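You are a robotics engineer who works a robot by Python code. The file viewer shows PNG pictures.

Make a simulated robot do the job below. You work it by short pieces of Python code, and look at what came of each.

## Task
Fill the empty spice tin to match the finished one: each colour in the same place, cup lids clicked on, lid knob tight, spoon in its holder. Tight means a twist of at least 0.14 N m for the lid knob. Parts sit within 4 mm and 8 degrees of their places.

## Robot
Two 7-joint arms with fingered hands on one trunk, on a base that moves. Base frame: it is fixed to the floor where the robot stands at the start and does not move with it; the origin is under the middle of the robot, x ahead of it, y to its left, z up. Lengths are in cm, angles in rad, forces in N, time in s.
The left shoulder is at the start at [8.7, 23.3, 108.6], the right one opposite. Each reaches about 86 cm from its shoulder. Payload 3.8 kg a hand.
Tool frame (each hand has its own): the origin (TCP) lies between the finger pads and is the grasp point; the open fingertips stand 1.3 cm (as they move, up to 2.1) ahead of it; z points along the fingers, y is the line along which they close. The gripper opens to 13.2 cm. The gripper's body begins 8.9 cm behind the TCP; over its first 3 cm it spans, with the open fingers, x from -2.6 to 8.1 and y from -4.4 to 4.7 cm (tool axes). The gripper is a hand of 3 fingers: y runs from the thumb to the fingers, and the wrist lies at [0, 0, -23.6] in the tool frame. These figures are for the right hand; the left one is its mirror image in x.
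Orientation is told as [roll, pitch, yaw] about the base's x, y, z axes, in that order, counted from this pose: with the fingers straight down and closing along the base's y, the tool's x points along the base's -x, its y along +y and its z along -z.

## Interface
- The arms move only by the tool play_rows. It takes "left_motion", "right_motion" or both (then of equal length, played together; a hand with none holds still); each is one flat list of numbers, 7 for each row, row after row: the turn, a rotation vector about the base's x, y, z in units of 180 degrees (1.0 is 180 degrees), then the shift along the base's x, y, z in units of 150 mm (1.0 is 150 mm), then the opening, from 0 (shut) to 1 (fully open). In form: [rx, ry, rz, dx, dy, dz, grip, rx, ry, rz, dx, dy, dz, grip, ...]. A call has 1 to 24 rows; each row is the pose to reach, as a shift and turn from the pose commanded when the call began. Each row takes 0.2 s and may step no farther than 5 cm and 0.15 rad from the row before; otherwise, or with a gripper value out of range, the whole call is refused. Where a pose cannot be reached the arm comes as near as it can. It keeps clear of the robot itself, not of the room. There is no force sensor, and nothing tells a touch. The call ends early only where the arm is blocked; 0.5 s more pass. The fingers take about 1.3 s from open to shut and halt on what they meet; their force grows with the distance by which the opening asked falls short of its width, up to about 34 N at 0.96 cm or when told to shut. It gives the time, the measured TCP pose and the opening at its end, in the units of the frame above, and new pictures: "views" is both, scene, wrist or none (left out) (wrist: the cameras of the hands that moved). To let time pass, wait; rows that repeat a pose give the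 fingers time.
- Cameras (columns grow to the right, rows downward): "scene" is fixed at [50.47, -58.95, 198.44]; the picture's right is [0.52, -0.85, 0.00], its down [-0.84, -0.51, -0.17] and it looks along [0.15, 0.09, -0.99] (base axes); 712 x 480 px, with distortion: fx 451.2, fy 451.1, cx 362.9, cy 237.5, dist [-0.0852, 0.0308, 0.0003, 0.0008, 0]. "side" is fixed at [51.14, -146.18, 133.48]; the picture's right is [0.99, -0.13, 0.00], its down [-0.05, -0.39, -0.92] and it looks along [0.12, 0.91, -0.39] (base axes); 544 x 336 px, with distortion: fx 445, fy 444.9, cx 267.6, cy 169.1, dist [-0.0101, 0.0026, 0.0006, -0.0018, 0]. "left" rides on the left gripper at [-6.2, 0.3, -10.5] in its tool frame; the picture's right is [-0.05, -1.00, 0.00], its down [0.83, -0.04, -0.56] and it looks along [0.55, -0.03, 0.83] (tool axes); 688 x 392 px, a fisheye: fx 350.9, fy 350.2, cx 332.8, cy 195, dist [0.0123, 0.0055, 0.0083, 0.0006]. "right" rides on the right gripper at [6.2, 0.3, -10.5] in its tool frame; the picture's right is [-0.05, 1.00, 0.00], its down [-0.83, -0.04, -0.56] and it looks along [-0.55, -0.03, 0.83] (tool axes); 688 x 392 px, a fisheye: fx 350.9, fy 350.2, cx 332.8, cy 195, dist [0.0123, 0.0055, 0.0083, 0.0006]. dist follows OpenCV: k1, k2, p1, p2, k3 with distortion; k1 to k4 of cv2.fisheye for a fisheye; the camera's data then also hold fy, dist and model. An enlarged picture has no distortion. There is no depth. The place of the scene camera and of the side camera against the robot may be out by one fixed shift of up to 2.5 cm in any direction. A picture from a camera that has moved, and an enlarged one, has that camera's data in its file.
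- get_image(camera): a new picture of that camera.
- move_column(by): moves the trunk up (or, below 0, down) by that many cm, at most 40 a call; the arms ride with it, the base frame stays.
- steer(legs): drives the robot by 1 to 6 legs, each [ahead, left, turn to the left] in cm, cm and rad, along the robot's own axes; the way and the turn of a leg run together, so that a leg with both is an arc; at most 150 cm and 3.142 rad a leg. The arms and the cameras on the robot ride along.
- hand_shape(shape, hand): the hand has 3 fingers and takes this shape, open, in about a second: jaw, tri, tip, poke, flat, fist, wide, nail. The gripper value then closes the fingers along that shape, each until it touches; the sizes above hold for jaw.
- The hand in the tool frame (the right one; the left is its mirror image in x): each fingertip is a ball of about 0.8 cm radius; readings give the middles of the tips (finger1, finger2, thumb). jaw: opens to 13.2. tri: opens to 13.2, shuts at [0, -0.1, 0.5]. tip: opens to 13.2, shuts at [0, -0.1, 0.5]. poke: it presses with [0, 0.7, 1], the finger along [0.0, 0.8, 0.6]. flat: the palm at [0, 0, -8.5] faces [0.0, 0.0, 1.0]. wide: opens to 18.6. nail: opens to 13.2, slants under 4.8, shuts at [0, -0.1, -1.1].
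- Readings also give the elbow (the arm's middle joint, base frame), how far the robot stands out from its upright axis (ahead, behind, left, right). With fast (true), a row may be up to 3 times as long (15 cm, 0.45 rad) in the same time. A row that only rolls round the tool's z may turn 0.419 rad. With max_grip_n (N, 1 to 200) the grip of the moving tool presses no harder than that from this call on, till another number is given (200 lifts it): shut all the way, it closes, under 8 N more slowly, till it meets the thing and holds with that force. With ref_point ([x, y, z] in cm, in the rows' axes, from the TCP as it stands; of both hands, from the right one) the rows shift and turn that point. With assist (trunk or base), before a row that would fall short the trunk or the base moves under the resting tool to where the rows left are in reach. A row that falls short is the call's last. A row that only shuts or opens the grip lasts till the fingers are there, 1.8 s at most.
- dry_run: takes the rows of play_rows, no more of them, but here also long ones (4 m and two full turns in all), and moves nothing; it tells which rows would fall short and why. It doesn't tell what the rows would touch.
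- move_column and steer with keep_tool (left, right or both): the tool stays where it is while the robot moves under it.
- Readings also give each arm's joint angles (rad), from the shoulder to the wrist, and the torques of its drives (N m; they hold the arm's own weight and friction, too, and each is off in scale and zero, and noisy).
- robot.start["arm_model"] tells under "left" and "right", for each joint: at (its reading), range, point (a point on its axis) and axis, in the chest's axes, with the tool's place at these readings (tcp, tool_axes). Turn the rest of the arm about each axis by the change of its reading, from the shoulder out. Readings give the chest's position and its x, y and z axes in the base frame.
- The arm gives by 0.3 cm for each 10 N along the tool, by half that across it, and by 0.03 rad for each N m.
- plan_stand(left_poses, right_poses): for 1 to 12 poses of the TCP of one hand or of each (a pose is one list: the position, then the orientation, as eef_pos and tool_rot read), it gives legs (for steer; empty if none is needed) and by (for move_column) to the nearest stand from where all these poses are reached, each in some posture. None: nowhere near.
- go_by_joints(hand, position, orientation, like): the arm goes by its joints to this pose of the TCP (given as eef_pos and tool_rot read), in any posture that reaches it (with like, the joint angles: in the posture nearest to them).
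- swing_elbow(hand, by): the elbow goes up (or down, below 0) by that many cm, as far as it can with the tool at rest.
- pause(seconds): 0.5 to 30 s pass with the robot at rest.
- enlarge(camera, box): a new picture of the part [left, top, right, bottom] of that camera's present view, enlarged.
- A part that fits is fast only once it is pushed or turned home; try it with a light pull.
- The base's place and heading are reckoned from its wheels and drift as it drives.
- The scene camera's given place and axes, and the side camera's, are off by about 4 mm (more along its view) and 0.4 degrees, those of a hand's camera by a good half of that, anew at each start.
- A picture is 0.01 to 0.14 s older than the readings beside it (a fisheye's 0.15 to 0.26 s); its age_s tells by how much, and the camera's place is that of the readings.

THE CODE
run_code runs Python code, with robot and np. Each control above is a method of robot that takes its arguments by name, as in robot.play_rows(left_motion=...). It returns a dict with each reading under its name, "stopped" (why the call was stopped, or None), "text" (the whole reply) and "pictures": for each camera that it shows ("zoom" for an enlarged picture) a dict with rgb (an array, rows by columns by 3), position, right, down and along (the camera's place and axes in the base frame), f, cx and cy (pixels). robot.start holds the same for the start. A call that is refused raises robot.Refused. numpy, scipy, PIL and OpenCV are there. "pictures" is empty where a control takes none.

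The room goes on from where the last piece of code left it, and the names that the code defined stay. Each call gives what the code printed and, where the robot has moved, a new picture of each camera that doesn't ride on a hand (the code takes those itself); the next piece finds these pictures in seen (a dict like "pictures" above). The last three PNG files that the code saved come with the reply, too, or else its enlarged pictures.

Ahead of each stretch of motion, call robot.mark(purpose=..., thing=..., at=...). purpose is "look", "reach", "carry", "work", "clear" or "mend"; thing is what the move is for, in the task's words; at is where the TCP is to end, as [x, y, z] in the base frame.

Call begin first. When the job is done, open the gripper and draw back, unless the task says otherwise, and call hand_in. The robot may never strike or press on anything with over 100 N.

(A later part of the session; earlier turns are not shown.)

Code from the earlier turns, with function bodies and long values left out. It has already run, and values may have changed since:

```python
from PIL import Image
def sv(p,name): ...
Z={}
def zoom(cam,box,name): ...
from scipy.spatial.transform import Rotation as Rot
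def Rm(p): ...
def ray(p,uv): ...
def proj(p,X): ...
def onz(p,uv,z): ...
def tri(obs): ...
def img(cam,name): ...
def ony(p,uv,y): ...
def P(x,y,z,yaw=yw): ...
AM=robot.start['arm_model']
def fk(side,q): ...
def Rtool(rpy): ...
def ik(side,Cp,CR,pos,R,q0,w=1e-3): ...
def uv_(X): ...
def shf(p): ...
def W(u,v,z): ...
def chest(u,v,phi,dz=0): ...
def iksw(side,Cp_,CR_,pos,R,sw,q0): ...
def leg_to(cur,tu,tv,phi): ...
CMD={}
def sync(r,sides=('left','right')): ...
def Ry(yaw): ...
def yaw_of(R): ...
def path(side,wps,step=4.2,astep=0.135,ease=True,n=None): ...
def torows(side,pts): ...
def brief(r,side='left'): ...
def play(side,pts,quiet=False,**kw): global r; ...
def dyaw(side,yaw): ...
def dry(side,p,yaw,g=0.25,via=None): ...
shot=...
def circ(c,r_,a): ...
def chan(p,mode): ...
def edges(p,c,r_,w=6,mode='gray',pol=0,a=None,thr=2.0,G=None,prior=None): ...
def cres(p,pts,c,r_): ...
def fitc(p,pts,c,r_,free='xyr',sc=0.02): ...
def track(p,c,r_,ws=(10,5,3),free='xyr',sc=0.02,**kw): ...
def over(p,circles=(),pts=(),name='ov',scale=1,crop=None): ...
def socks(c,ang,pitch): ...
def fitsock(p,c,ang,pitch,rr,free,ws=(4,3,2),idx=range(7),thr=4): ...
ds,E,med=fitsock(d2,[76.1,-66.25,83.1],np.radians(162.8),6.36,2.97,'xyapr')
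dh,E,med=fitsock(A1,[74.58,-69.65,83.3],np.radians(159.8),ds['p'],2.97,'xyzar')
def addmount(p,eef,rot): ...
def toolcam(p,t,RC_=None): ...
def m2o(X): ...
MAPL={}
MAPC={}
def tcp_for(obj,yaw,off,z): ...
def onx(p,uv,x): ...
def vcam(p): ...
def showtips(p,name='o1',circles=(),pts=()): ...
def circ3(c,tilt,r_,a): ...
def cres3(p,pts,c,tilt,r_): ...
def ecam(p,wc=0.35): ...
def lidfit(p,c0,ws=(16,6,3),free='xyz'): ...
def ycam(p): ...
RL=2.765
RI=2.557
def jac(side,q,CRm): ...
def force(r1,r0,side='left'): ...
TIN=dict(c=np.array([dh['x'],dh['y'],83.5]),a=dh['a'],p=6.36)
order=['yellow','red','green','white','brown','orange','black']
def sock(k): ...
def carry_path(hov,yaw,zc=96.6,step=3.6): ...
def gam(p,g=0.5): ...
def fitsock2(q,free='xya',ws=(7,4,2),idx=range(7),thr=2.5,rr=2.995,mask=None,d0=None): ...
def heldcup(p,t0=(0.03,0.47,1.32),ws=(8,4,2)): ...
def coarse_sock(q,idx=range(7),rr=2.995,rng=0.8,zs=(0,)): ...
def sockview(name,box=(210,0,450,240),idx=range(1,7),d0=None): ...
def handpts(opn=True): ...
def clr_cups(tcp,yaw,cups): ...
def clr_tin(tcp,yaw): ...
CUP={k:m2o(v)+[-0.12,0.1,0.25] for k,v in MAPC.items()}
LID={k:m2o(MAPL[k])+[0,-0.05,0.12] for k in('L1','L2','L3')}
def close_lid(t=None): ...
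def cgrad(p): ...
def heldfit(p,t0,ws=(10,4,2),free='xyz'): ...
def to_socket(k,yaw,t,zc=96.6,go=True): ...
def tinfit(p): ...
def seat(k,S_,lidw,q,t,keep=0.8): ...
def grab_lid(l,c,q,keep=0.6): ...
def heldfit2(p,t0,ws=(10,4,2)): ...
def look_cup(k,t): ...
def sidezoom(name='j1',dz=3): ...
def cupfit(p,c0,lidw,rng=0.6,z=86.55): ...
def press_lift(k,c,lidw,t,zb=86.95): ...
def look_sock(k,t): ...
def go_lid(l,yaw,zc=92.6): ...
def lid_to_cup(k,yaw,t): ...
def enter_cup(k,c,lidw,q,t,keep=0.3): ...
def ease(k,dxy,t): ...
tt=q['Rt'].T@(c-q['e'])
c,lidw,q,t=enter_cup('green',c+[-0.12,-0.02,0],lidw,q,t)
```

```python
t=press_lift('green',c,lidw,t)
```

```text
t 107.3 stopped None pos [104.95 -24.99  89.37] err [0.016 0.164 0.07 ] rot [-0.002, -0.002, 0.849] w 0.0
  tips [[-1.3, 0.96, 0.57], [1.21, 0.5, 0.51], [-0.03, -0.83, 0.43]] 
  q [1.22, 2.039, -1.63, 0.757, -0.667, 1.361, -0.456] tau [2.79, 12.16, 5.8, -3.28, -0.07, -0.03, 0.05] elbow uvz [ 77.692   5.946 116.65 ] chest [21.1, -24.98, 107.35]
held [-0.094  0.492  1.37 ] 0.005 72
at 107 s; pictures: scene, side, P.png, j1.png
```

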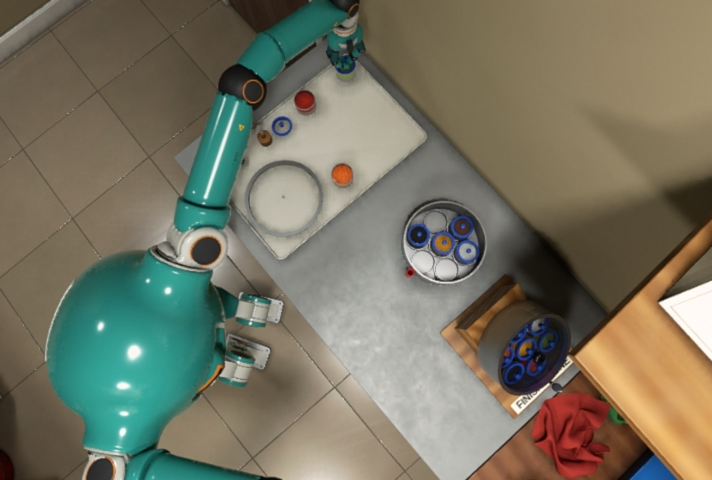

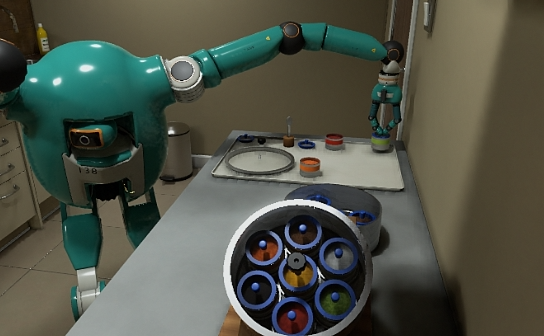

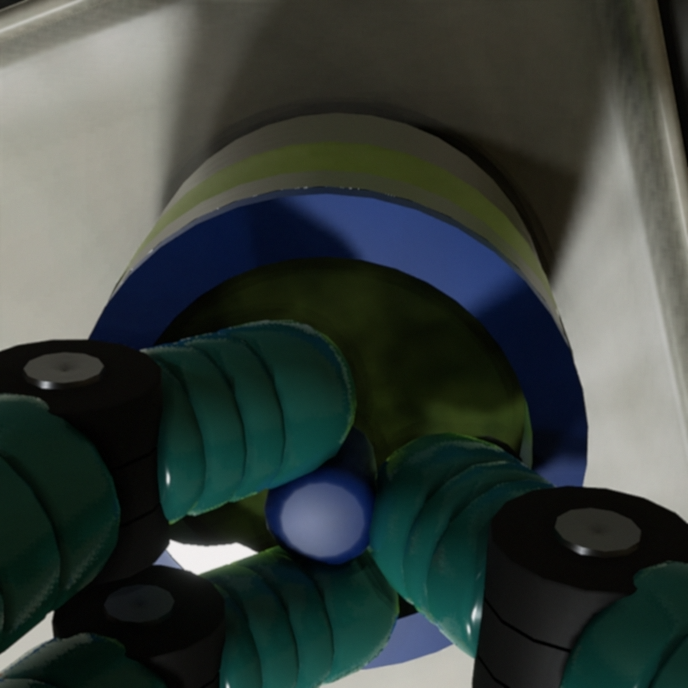

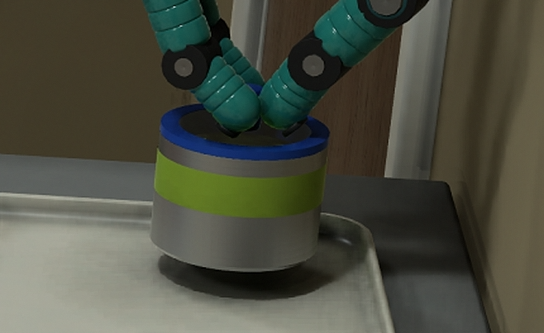

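```python
def to_socket(k,yaw,t,zc=96.6,step=3.7):
    hov=tcp_for(sock(k),yaw,t[:2],90.0); p0=CMD['left']['p'].copy(); D=(hov-p0)*[1,1,0]; Ln=np.linalg.norm(D); rv=dyaw('left',yaw)
    def at(s,z): x=p0+D*s; x[2]=z; return x
    pts=path('left',[(at(0.012,p0[2]+2.8),rv*0.03,None),(at(0.2,zc-1.8),rv*0.25,None),(at(0.5,zc),rv*0.6,None),(at(1-3./Ln,zc+.1),rv*.97,None),(at(1,zc-.4),rv,None)],step=step)
    pts+=[np.r_[at(1,z),rv,0] for z in (95.2,93.2,91.4,90.3,90.0)]; print(len(pts),'rows'); assert len(pts)<=24
    tx=robot.dry_run(left_motion=torows('left',pts))['text'].split('\n')[0]; print(tx)
    if 'every row' not in tx: return None
    robot.mark(purpose='carry',thing=k+' cup',at=[hov[0],hov[1],88.25])
    play('left',pts); return look_sock(k,t)
res=to_socket('green',0.61,t,step=3.9)
```

```text
23 rows
every row is in reach
t 112.3 stopped None pos [ 69.34 -74.22  89.93] err [-0.049  0.108 -0.07 ] rot [0.005, -0.004, 0.616] w 0.0
  tips [[-1.3, 0.96, 0.57], [1.21, 0.5, 0.51], [-0.03, -0.83, 0.43]] 
  q [1.785, 1.145, -0.997, 1.094, -1.641, 1.754, 0.738] tau [17.49, 4.3, 8.95, 1.74, -0.26, -0.13, -0.06] elbow uvz [ 80.375 -20.542 108.62 ] chest [21.16, -25.13, 107.04]
tin by rim [ 74.    -69.808  89.396] 79
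held [-0.09   0.484  1.37 ] 69 sock-lid [-0.046 -0.074 -4.914]
at 112 s; pictures: scene, side, S1.png, o2.png, o1.png
```

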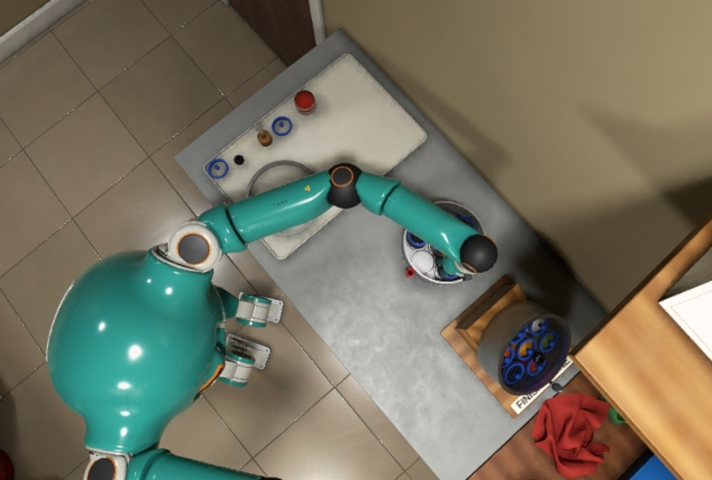

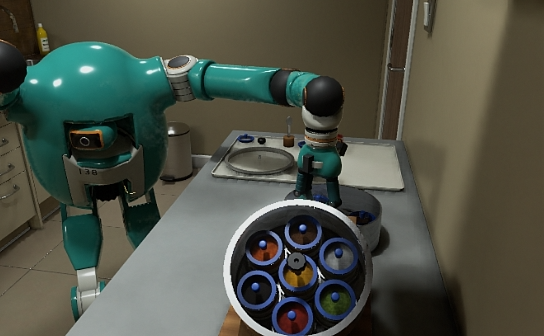

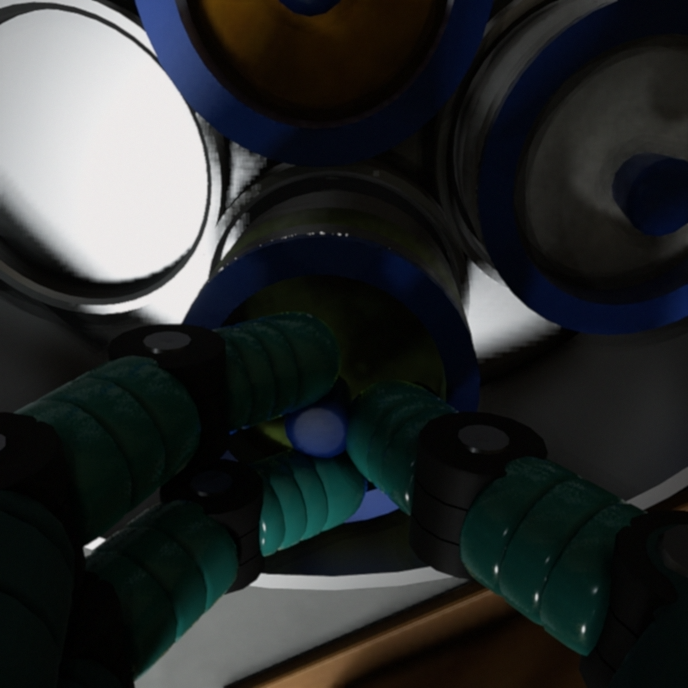

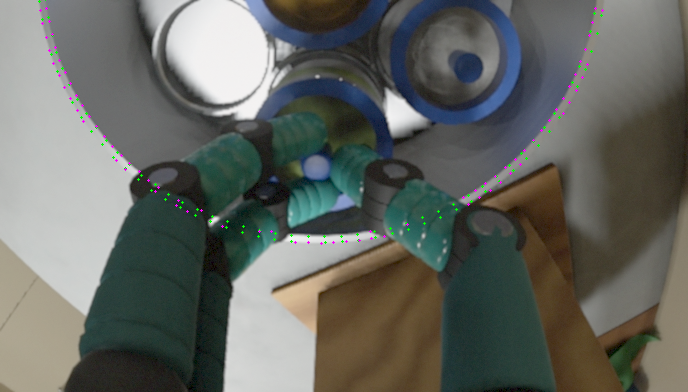

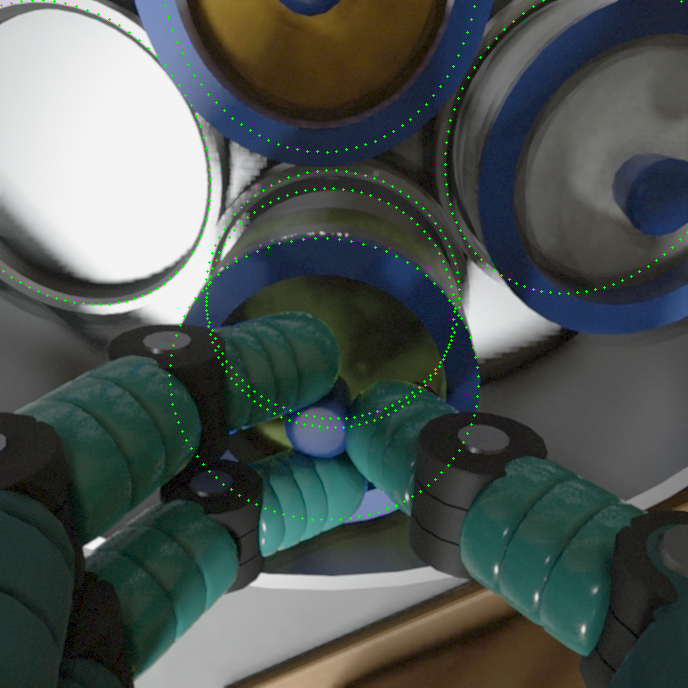

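```python
S_,lidw,q1,t=res
ok=seat('green',S_+[0.03,-0.02,0],lidw,q1,t)
```

```text
t 113.5 stopped None pos [ 69.27 -74.4   88.37] err [-0.098  0.008  0.52 ] rot [0.002, 0.001, 0.613] w 0.0
  tips [[-1.13, 0.92, 0.51], [1.16, 0.38, 0.45], [-0.03, -0.83, 0.43]] 
  q [1.754, 1.141, -0.998, 1.107, -1.646, 1.721, 0.745] tau [12.22, 3.85, 5.6, 1.26, -0.34, 0.03, -0.07] elbow uvz [ 80.748 -20.713 107.38 ] chest [21.12, -25.0, 107.07]
F [-0.707 -0.755  9.654]
t 114.9 stopped None pos [ 69.32 -74.41  88.3 ] err [-0.048 -0.002  0.03 ] rot [0.002, -0.001, 0.615] w 1.6
  tips [[-1.17, 1.24, 0.39], [1.23, 1.27, 0.4], [0.0, -1.49, 0.32]] 
  q [1.756, 1.141, -1.0, 1.105, -1.646, 1.723, 0.744] tau [16.29, 4.41, 8.19, 2.24, -0.1, -0.06, 0.02] elbow uvz [ 80.748 -20.713 107.38 ] chest [21.17, -25.05, 107.08]
tin [ 74.014 -69.893  89.456] lid [-0.025  0.482  1.115] lid-sock [-0.051 -0.001  3.471]
at 115 s; pictures: scene, side, S0.png, S1.png, o1.png
```

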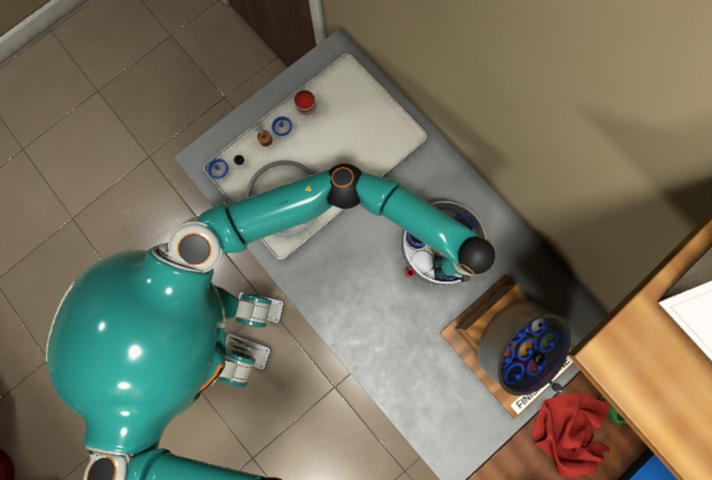

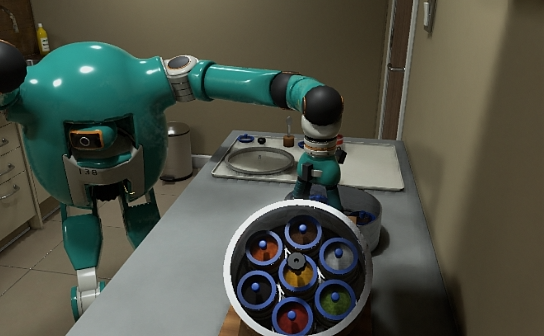

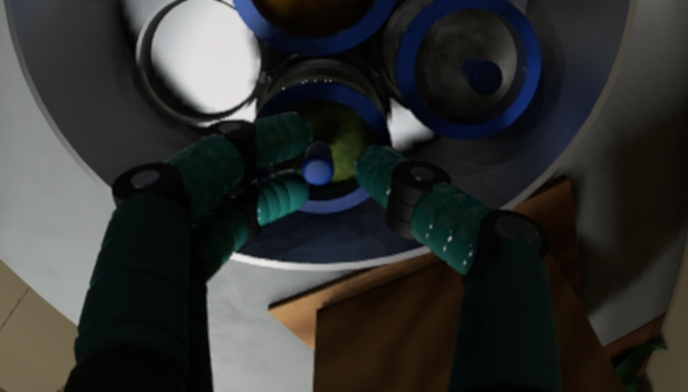

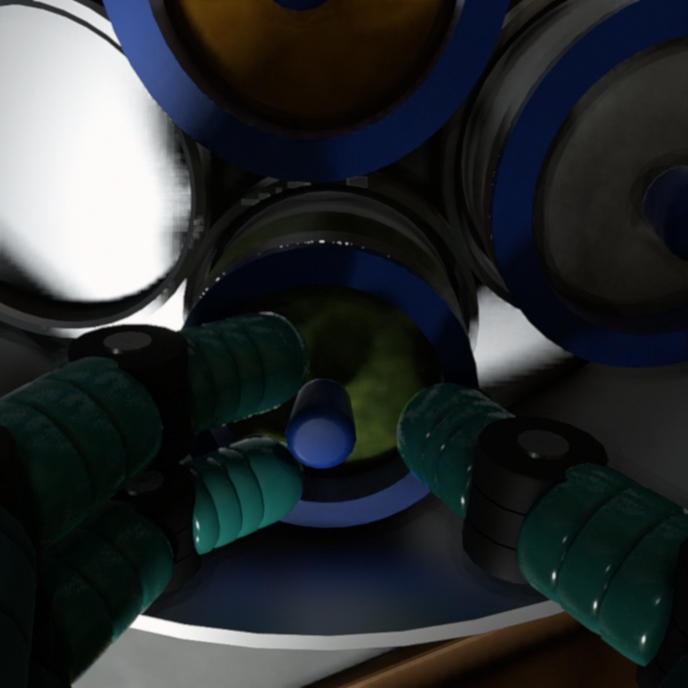

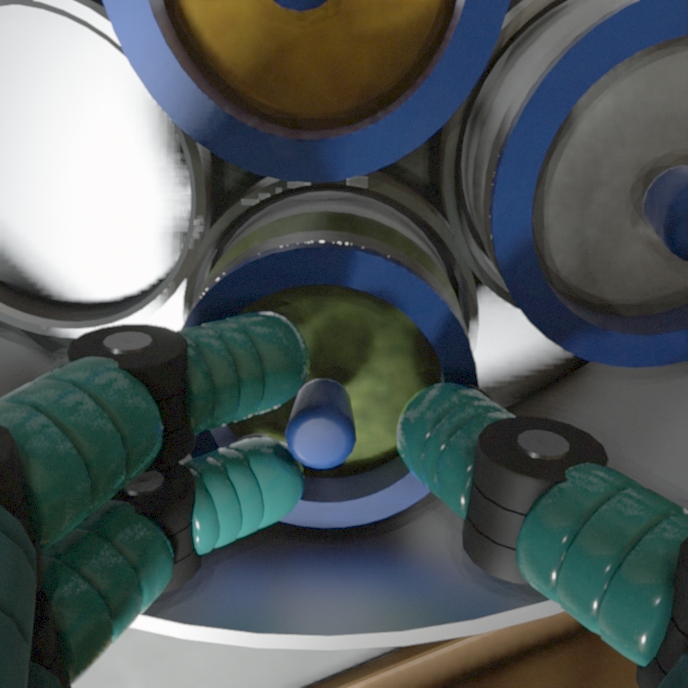

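```python
tg2={'L0':(61.7,14.4,84.9),'L0up':(61.7,14.4,91),'L1':(82.15,12.8,84.9),'red':(91,13.4,90),'orange':(85.5,-8.9,88),'sRed':(86.8,-39,96.6),'sOr':(96.3,-33.5,96.6),'knob':(67.4,12.4,84.3),'big':(70.2,-3.3,85),'bigup':(70.2,-3.3,93),'spoon':(76.25,12.5,97),'tin':(93.1,-39,95),'hold':(82,-39.2,98)}
def margin(u,v,phi):
    Cp_,CR_=chest(u,v,np.radians(phi)); out={}
    for k,t_ in tg2.items():
        qq=np.array([1.6,2.0,-1.4,1.6,-1.2,1.3,0]); qq,e=iksw('left',Cp_,CR_,W(*t_),Rtool([0,0,1.2]),np.radians(70),qq); out[k]=(round(e,1),round(qq[0],2),round(qq[1],2),round(qq[3],2))
    return uv_(Cp_+CR_@np.array(AM['left']['point'][1])),out
for s_ in [(25.7,-35,-15),(25.7,-33,-22),(25.7,-38,-20),(25.7,-33,-10)]:
    sh,o=margin(*s_); print(s_,sh); print('   ',{k:tuple(float(x) for x in v_) for k,v_ in o.items()})
```

```text
(25.7, -35, -15) [ 40.083 -14.711 108.477]
    {'L0': (0.4, 1.76, 2.54, 2.09), 'L0up': (1.4, 1.77, 2.54, 2.03), 'L1': (0.0, 0.24, 1.9, 1.4), 'red': (0.0, 1.98, 1.63, 0.91), 'orange': (0.0, 2.21, 1.62, 1.68), 'sRed': (0.0, 2.33, 0.87, 1.24), 'sOr': (0.0, 2.26, 0.75, 0.68), 'knob': (0.0, 1.94, 2.38, 2.01), 'big': (0.0, 1.71, 2.09, 2.25), 'bigup': (0.0, 1.34, 2.2, 2.19), 'spoon': (0.0, 1.3, 2.2, 1.61), 'tin': (0.0, 2.26, 0.71, 0.82), 'hold': (0.0, 2.38, 0.94, 1.45)}
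(25.7, -33, -22) [ 42.448 -14.615 108.477]
    {'L0': (3.5, 1.3, 2.54, 2.05), 'L0up': (5.2, 1.65, 2.54, 1.95), 'L1': (0.0, 2.12, 2.13, 1.56), 'red': (0.0, 2.0, 1.85, 1.08), 'orange': (0.0, 2.42, 1.78, 1.78), 'sRed': (0.0, 2.34, 1.03, 1.36), 'sOr': (0.0, 2.27, 0.96, 0.91), 'knob': (0.4, 1.77, 2.54, 2.07), 'big': (0.0, 1.83, 2.27, 2.34), 'bigup': (0.0, 1.56, 2.36, 2.28), 'spoon': (0.0, 1.53, 2.37, 1.71), 'tin': (0.0, 2.26, 0.9, 1.01), 'hold': (0.0, 2.39, 1.08, 1.55)}
(25.7, -38, -20) [ 41.797 -19.042 108.477]
    {'L0': (2.3, 1.33, 2.54, 1.92), 'L0up': (3.9, 1.55, 2.54, 1.8), 'L1': (0.0, 2.3, 2.09, 1.39), 'red': (0.0, 1.85, 1.75, 0.84), 'orange': (0.0, 2.44, 1.81, 1.71), 'sRed': (0.0, 2.35, 1.11, 1.44), 'sOr': (0.0, 2.27, 1.03, 0.97), 'knob': (0.0, 1.94, 2.53, 1.92), 'big': (0.0, 1.86, 2.31, 2.24), 'bigup': (0.0, 1.59, 2.39, 2.19), 'spoon': (0.0, 1.52, 2.31, 1.55), 'tin': (0.0, 2.27, 0.98, 1.1), 'hold': (0.0, 2.41, 1.17, 1.63)}
(25.7, -33, -10) [ 38.26  -11.535 108.477]
    {'L0': (0.0, 1.89, 2.41, 2.15), 'L0up': (0.0, 1.7, 2.46, 2.12), 'L1': (0.0, 1.83, 1.79, 1.47), 'red': (0.0, 2.03, 1.48, 0.89), 'orange': (0.0, 2.17, 1.43, 1.6), 'sRed': (0.0, 2.33, 0.65, 1.02), 'sOr': (0.6, 2.22, 0.4, 0.2), 'knob': (0.0, 1.93, 2.22, 2.04), 'big': (0.0, 2.8, 1.86, 2.2), 'bigup': (0.6, 2.94, 1.92, 2.16), 'spoon': (0.0, 0.76, 2.12, 1.59), 'tin': (0.0, 2.26, 0.35, 0.31), 'hold': (0.0, 2.37, 0.74, 1.27)}
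at 115 s; pictures: none, as the robot has not moved
```

```python
p0=CMD['left']['p'].copy()
robot.mark(purpose='clear',thing='green cup',at=(p0+[0,0,5.7]).tolist())
play('left',[np.r_[p0+[0,0,dz],0,0,0,.12] for dz in (1.2,3.4,5.1,5.7)])
cur=[20.12,-20.2,-1.299]; leg=leg_to(cur,25.3,-34,np.radians(-10.5)); print(leg)
robot.mark(purpose='reach',thing='cup lid',at=[85.5,-42,94.0])
r=robot.steer(legs=[leg]); print(r['text']); sync(r)
p=shot('M0'); zoom('scene',[190,300,350,460],'j2');
```

```text
t 116.2 stopped None pos [ 69.43 -74.17  93.91] err [ 0.062  0.238 -0.06 ] rot [0.002, -0.001, 0.615] w 1.51
  tips [[-1.2, 1.57, 0.45], [1.2, 1.58, 0.43], [0.02, -1.67, 0.44]] 
  q [1.859, 1.148, -0.988, 1.066, -1.635, 1.829, 0.728] tau [17.31, 3.54, 8.55, 1.68, -0.13, -0.08, 0.07] elbow uvz [ 80.304 -20.934 110.22 ] chest [21.17, -25.05, 107.08]
[11.798102017754625, -18.222882861805644, 0.796345175425633]
time_s: 118.7
left_eef_pos: [83.89, -42.74, 93.93]
left_tool_rot: [0.004, -0.002, 1.411]
left_gripper_width: 1.51
left_shape: tip
left_fingertips: [[-1.2, 1.57, 0.45], [1.2, 1.58, 0.43], [0.02, -1.67, 0.44]]
left_joint angles: [1.859, 1.147, -0.99, 1.066, -1.635, 1.829, 0.73]
left_joint torques: [18.12, 3.74, 8.17, 1.65, -0.1, -0.02, 0.04]
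left_elbow: [63.45, -22.5, 110.27]
right_eef_pos: [17.78, -94.73, 106.4]
right_tool_rot: [-0.001, -0.001, -0.546]
right_gripper_width: 13.18
right_shape: jaw
right_fingertips: [[1.19, 7.35, 0.57], [-1.17, 7.43, 0.52], [-0.03, -7.43, 0.37]]
right_joint angles: [2.363, 0.206, 1.316, 2.011, 1.066, 1.932, -0.297]
right_joint torques: [12.01, 3.43, -4.98, -1.95, 0.15, 0.09, -0.02]
right_elbow: [36.11, -74.65, 118.14]
trunk travel left (down, up): [-37.1, 11.1]
robot x, y, heading: [11.71, -40.68, -0.544]
stands out: [68.9, 28.0, 49.4, 51.6]
chest position: [15.24, -42.8, 107.01]
chest axes: [[0.7601, -0.4624, -0.4566], [0.5195, 0.8544, -0.0005], [0.3904, -0.2368, 0.8897]]
j2 (481, 712, 3) {'position': array([ 50.48, -58.95, 198.44]), 'right': array([ 0.521, -0.854,  0.   ]), 'down': array([-0.841, -0.513, -0.171]), 'along': array([ 0.146,  0.089, -0.985]), 'f': 1301.0, 'cx': 631.9, 'cy': -180.6, 'age_s': 0.081}
at 119 s; pictures: scene, side, M0.png, j2.png
```

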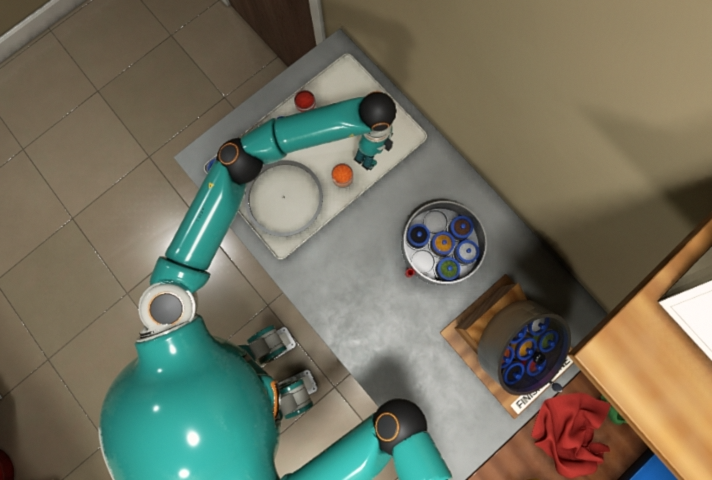

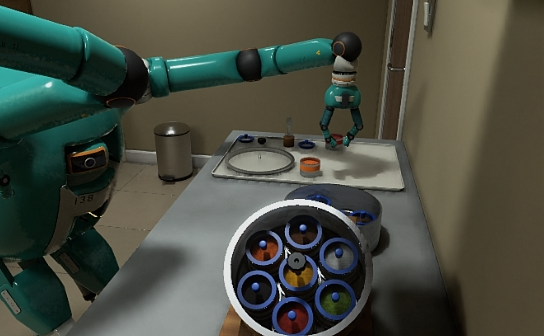

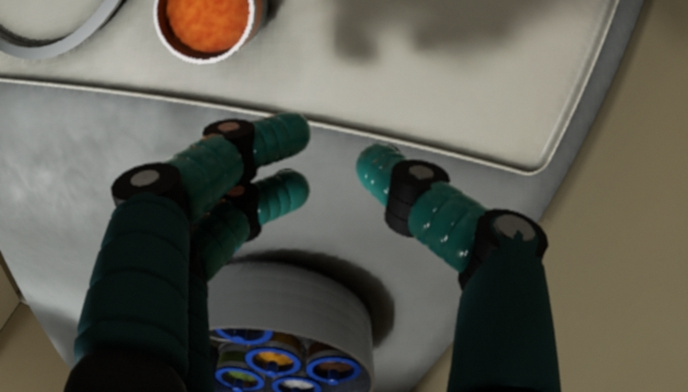

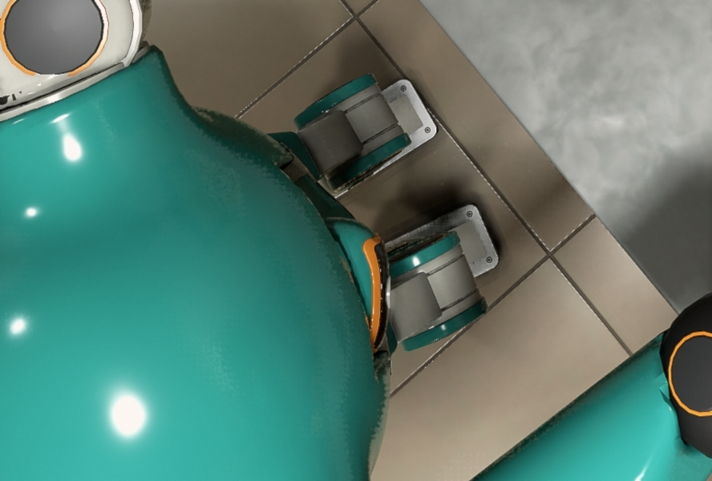

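```python
CMD['left']['R']=Ry(0.61+0.797); CMD['left']['p']=np.array(r['left_eef_pos'])-Rot.from_euler('z',.797).as_matrix()@np.array([0.03,0.18,-0.05]); CMD['left']['g']=0.12
p=shot('M1',[130,0,290,100]); p2=shot('M2',[190,300,400,392])
q=ecam(Z['M0']); print(onz(q,(205,13),86.55), onz(q,[(273,362),(333,371)],86.97))
```

```text
[ 78.059 -36.897  86.55 ] [[ 75.242 -67.615  86.97 ]
 [ 81.026 -69.863  86.97 ]]
at 119 s; pictures: M1.png, M2.png
```

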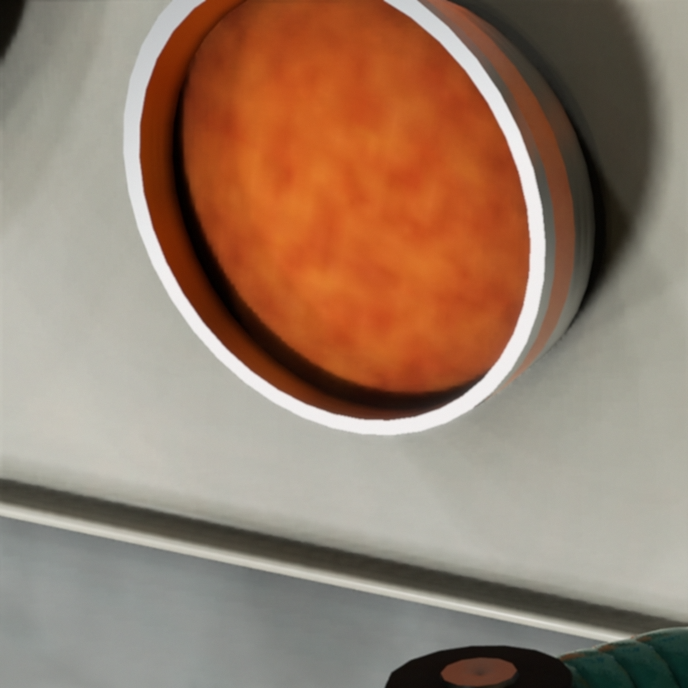

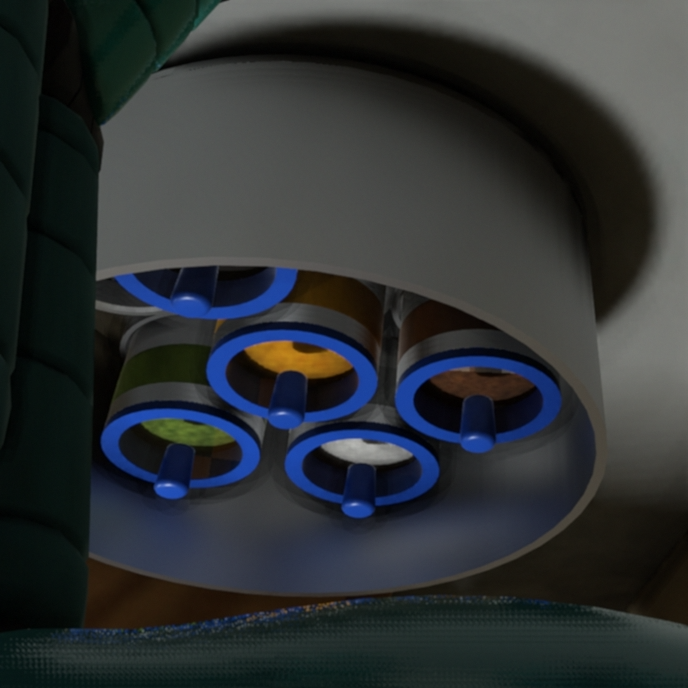

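```python
q=ecam(Z['M1'])
P_=np.array([(140,150),(165,260),(240,360),(370,420),(470,390),(525,280),(515,150),(450,55)],float)
co,_,_,_=fitc(q,P_,[78,-37,86.55],RI,'xy',sc=.3); co,_,inl,med=track(q,co,RI,ws=(6,3),pol=1,free='xyz'); print('orange',co,med)
q=ecam(Z['M2']); LL={}
for k,uv in dict(yellow=(292,377),brown=(478,400),green=(181,446),white=(362,466)).items():
    c_,_,inl,med=track(q,onz(q,uv,86.97),RL,ws=(8,4,2),mode='blue',pol=-1,free='xy'); LL[k]=c_; print(k,c_,med)
MT0=np.array([ds['x'],ds['y'],0]); mo=np.array([78.33,-35.28,0])
tc=np.mean([LL[k]-(socks([0,0,0],np.radians(160.5),6.36)[order.index(k)]) for k in LL],0); print('tin',tc)
ang=np.arctan2(*(co-tc)[1::-1])-np.arctan2(*(mo-MT0)[1::-1]); print(np.degrees(ang),np.linalg.norm((co-tc)[:2]),np.linalg.norm(mo-MT0))
Rd=Rot.from_euler('z',ang).as_matrix(); dh['x'],dh['y']=tc[:2]
def m2o(X): X=np.array(X,float); d=(X-MT0)@Rd.T; d[...,:2]*=1.005; return d+[dh['x'],dh['y'],0]
TIN['c'][:2]=tc[:2]; TIN['a']=np.radians(162.35)+ang
c1s=shf(Z['c1']); c_,_,inl,med=track(c1s,onz(c1s,(197,202),83.3),RL,ws=(4,2),mode='blue',pol=-1,free='xy'); MAPL['L0']=c_
LID['L0']=m2o(c_)+[0,0,.12]; LID['L1']=m2o(MAPL['L1'])+[0,0,.12]; CUP['red']=m2o([90.55,-15.82,86.55]); CUP['orange']=np.r_[co[:2],86.55]
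KNOB=m2o(onz(c1s,(268,171),84.35)); STUD=m2o(onz(c1s,(423,296),84.75)); SPOON=m2o([76.34,-12.04,92.2]); print(LID['L0'],LID['L1'],CUP['red'],KNOB,STUD,SPOON)
for k,(p_,y_) in dict(L0=(LID['L0']+[0,0,1.4],1.4),L0up=(LID['L0']+[0,0,6],1.4),red=(CUP['red']+[0,0,4],.6),sOr=(sock('orange')+[0,0,12.5],.75),sOrlow=(sock('orange')+[0,0,4],.75),tin=(TIN['c']+[0,0,11],.75)).items(): print(k,dry('left',p_,y_))
```

```text
orange [ 77.879 -36.808  86.578] 0.0029640217358846144
yellow [ 75.191 -67.907  86.97 ] 0.022238574127338318
brown [ 81.118 -69.713  86.97 ] 0.01533723363036188
green [ 70.377 -71.833  86.97 ] 0.0173894106143182
white [ 76.465 -73.803  86.97 ] 0.023245935707564058
tin [ 75.208 -67.688  86.97 ]
-0.7455903291291892 30.99443623426663 31.098895583872945
[63.035 -6.555 83.42 ] [ 81.879 -14.866  83.42 ] [ 90.436 -17.154  86.55 ] [ 67.854 -10.375  84.35 ] [ 65.463 -26.237  84.75 ] [ 76.206 -13.169  92.2  ]
L0 every row is in reach
L0up every row is in reach
red every row is in reach
sOr left hand would fall short: row 3 (row 3: the arm is stretched; short by 1.2 cm and 0.035 rad; no clear posture reaches the last pose from here; it does with the base 10.0 cm ahead and 0.0 to the left; it does with the tool turned by [-0.192, -0.175, 0.0] rad about the base axes; with assist the robot looks for a place from which the rows are in reach)
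sOrlow every row is in reach
tin every row is in reach
at 119 s; pictures: scene, side
```

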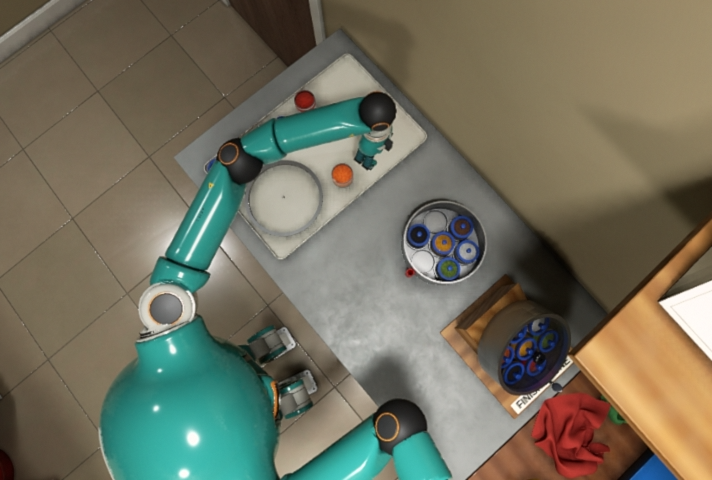

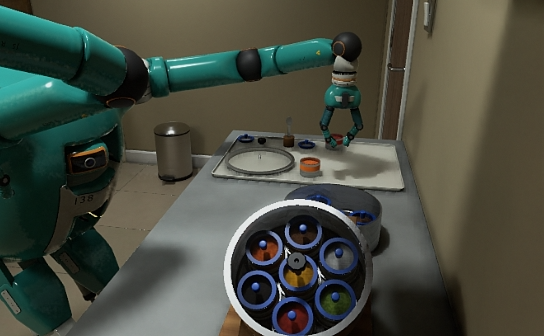

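```python
yaw=1.3; hov=tcp_for(LID['L0'],yaw,(0,.35),86.7); p0=CMD['left']['p'].copy(); D=(hov-p0)*[1,1,0]; Ln=np.linalg.norm(D); rv=dyaw('left',yaw)
def at(s,z): x=p0+D*s; x[2]=z; return x
pts=path('left',[(at(.55,93.6)+[-1.5,-0.9,0],rv*.6,None),(at(1-3/Ln,90.5),rv,None),(at(1,88.2),rv,None),(hov,rv,None)],step=3.8)
tx=robot.dry_run(left_motion=torows('left',pts+[np.r_[at(1,84.8),rv,.12]]))['text'].split('\n')[0]; print(len(pts),tx); assert 'every row' in tx
robot.mark(purpose='reach',thing='cup lid',at=[hov[0],hov[1],84.9]); play('left',pts)
p=shot('H',[230,30,450,250]); c,q,inl,med=lidfit(p,LID['L0'],ws=(40,14,4,2)); tt=q['Rt'].T@(c-q['e']); print('lid',c,round(med,3),len(inl),'tool',tt)
shot('N0'); t=None
if np.hypot(tt[0],tt[1]-.33)<0.8 and abs(c[2]-83.4)<.3 and len(inl)>60: LID['L0']=c; t=grab_lid('L0',c,q)
```

```text
13 every row is in reach
t 121.7 stopped None pos [63.39 -6.7  86.79] err [ 0.017 -0.052  0.09 ] rot [0.0, 0.001, 1.304] w 1.51
  tips [[-1.2, 1.57, 0.45], [1.2, 1.58, 0.43], [0.02, -1.67, 0.44]] 
  q [1.398, 2.452, -1.436, 2.061, -1.141, 1.075, 0.168] tau [0.42, 5.66, 8.23, -0.94, -0.17, -0.06, 0.07] elbow uvz [ 35.48   14.251 123.38 ] chest [15.3, -42.85, 107.04]
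lid [63.303 -6.615 83.305] 0.01 72 tool [-0.12   0.138  3.434]
t 122.7 stopped None pos [63.52 -6.44 84.74] err [-0.082  0.194  0.009] rot [-0.001, -0.001, 1.306] w 1.54
  tips [[-1.2, 1.57, 0.45], [1.2, 1.58, 0.43], [0.07, -1.69, 0.43]] 
  q [1.377, 2.419, -1.477, 2.058, -1.168, 1.011, 0.175] tau [0.24, 4.87, 6.17, -0.69, -0.07, 0.06, -0.01] elbow uvz [ 36.44   14.021 123.37 ] chest [15.27, -42.85, 107.04]
lid tool [0.115 0.344 1.367] 0.004 64
t 123.8 stopped None pos [63.55 -6.62 84.79] err [-0.021  0.125  0.059] rot [-0.001, -0.001, 1.304] w 0.01
  tips [[-1.19, 0.77, 0.67], [1.18, 1.14, 0.59], [0.0, -0.9, 0.58]] 
  q [1.377, 2.421, -1.475, 2.061, -1.168, 1.011, 0.176] tau [0.25, 5.23, 6.86, -0.61, -0.11, -0.12, 0.06] elbow uvz [ 36.44   14.021 123.37 ] chest [15.26, -42.87, 107.04]
held [-0.049  0.411  1.286] 0.007 59
at 124 s; pictures: scene, side, N0.png, H2.png, H3.png
```

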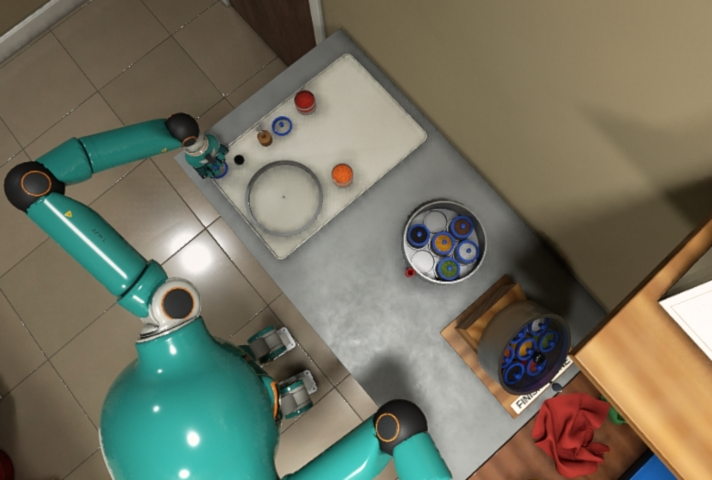

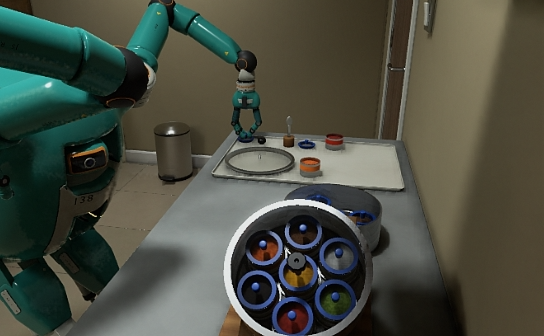

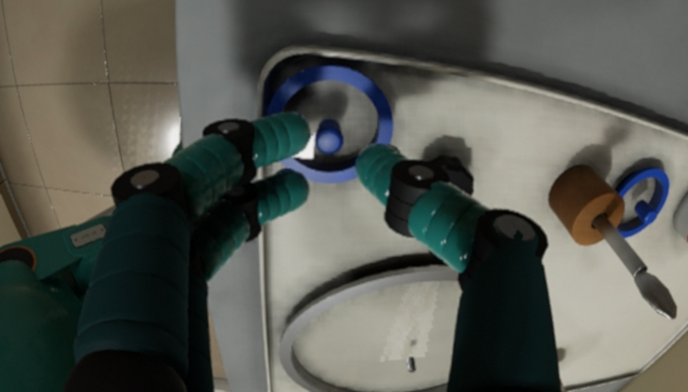

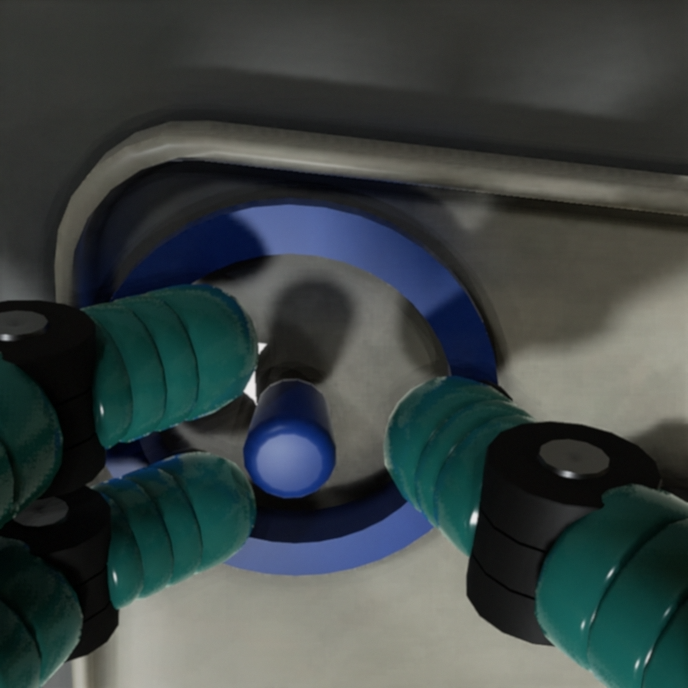

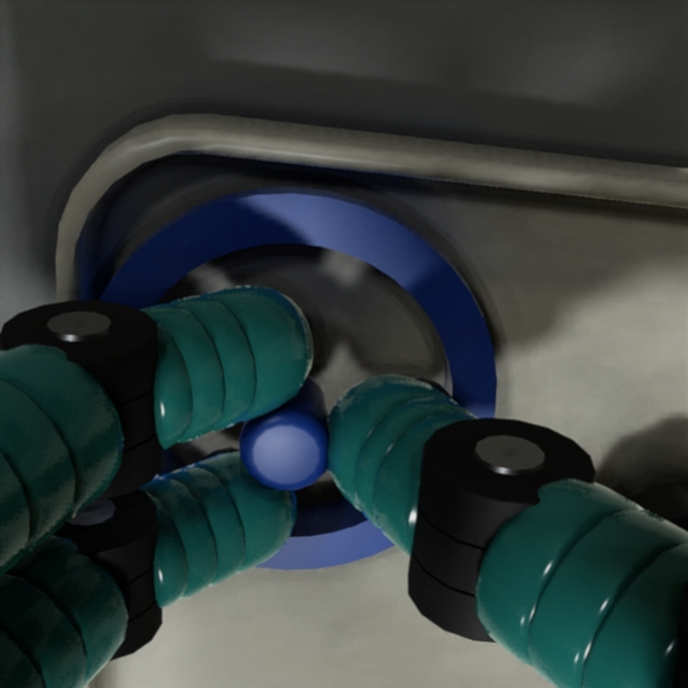

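```python
q=ecam(shot('N1')); u=proj(q,STUD)[0]; print(u); shot('N2',[u[0]-35,min(u[1]-35,322),u[0]+35,min(u[1]+35,392)]); shot('N3',[540,170,688,360])
lid_to_cup('orange',0.8,t); c,lidw,q,t=look_cup('orange',np.array([0,0.5,1.37]))
Image.fromarray(np.hstack([np.asarray(Z[n_]['rgb']).astype(np.uint8) for n_ in('N2','N3')])).save('o2.png')
```

```text
[414.694 395.303]
17 rows every row is in reach
t 127.5 stopped None pos [ 78.14 -36.8   89.85] err [-0.064  0.392 -0.15 ] rot [0.002, -0.008, 0.805] w 0.12
  tips [[-1.24, 0.76, 0.43], [1.27, 0.88, 0.48], [-0.04, -0.81, 0.41]] 
  q [1.691, 1.447, -1.018, 1.545, -1.485, 1.682, 0.3] tau [13.33, 4.87, 9.48, 0.57, -0.22, -0.12, 0.04] elbow uvz [ 61.935   7.191 110.15 ] chest [15.26, -42.73, 106.78]
held [0.003 0.46  1.37 ] 0.007 65 cup [ 78.079 -36.872  86.55 ] quality 225.26 cup-lid [ 0.27  -0.333 -1.937]
at 127 s; pictures: scene, side, K.png, o1.png, o2.png
```

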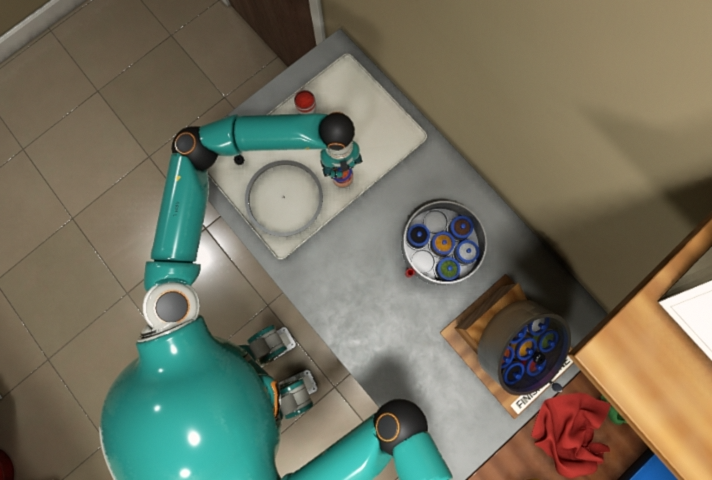

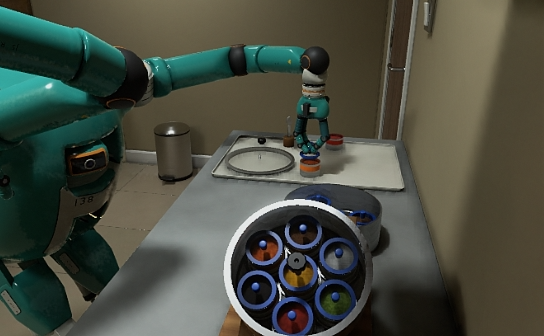

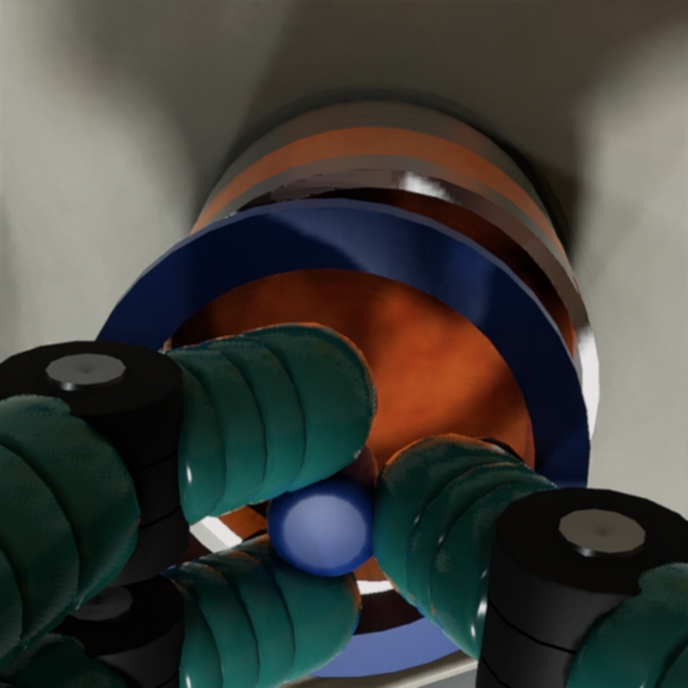

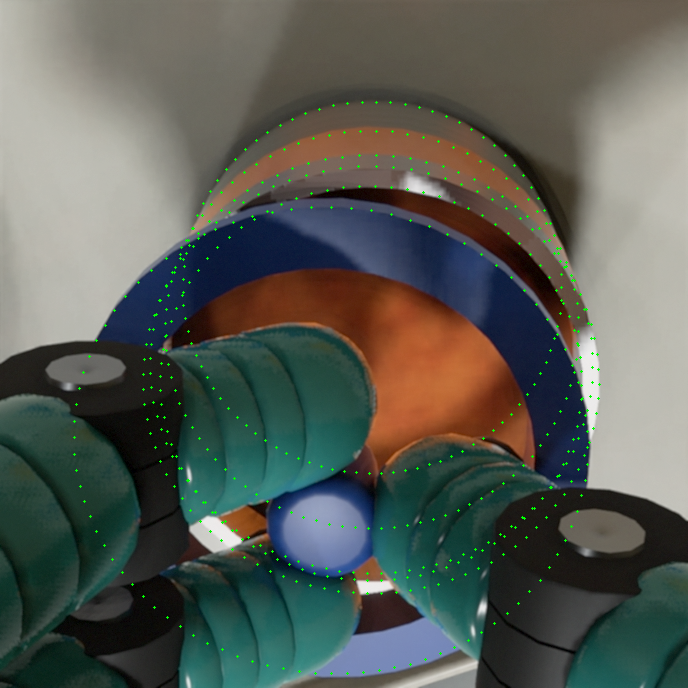

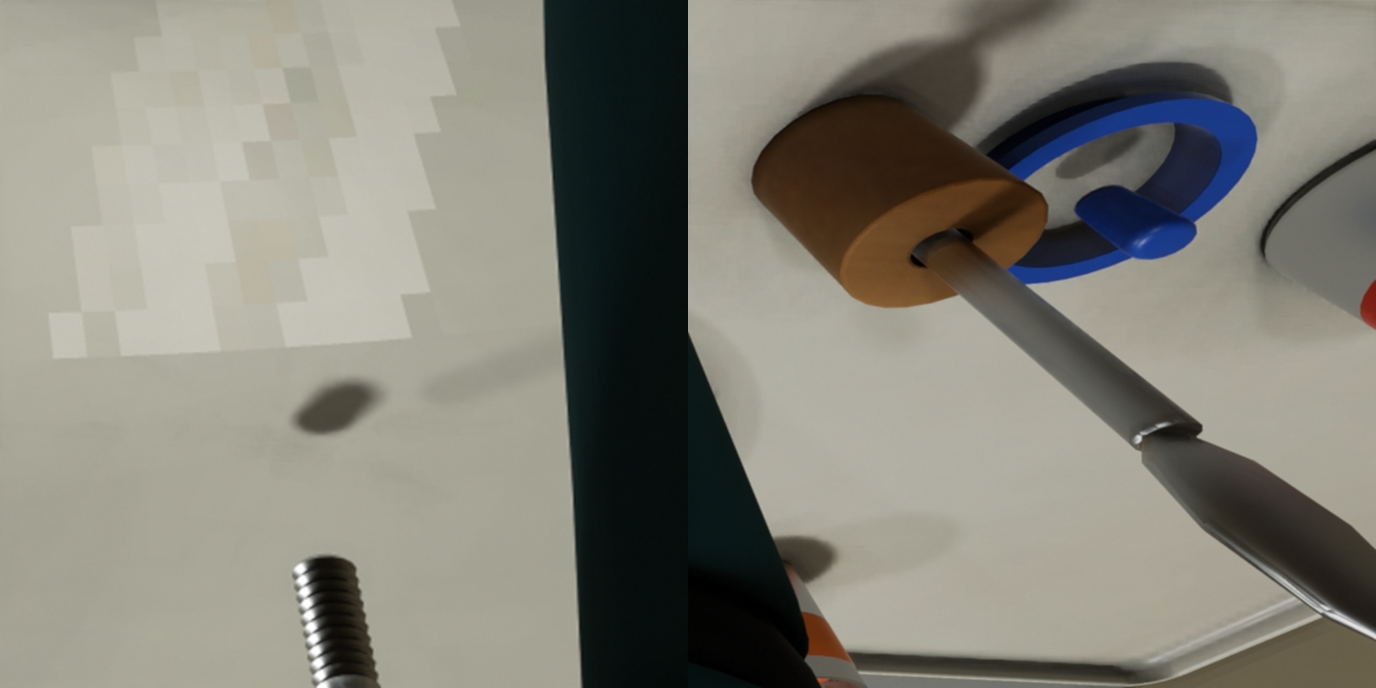

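```python
c,lidw,q,t=enter_cup('orange',np.array([77.99,-36.82,86.55]),lidw,q,t); sidezoom()
```

```text
t 128.5 stopped None pos [ 78.34 -36.98  88.33] err [-0.006  0.327 -0.12 ] rot [0.0, -0.008, 0.805] w 0.12
  tips [[-1.24, 0.76, 0.43], [1.27, 0.88, 0.48], [-0.04, -0.81, 0.41]] 
  q [1.665, 1.435, -1.025, 1.543, -1.501, 1.649, 0.298] tau [13.1, 6.31, 9.76, 0.67, -0.18, -0.11, -0.03] elbow uvz [ 62.264   7.278 109.57 ] chest [15.26, -42.73, 106.78]
held [0.01  0.464 1.37 ] 0.006 64 cup [ 77.978 -36.648  86.55 ] quality 187.9 cup-lid [ 0.024  0.042 -0.394]
at 129 s; pictures: scene, side, K.png, o1.png, j1.png
```

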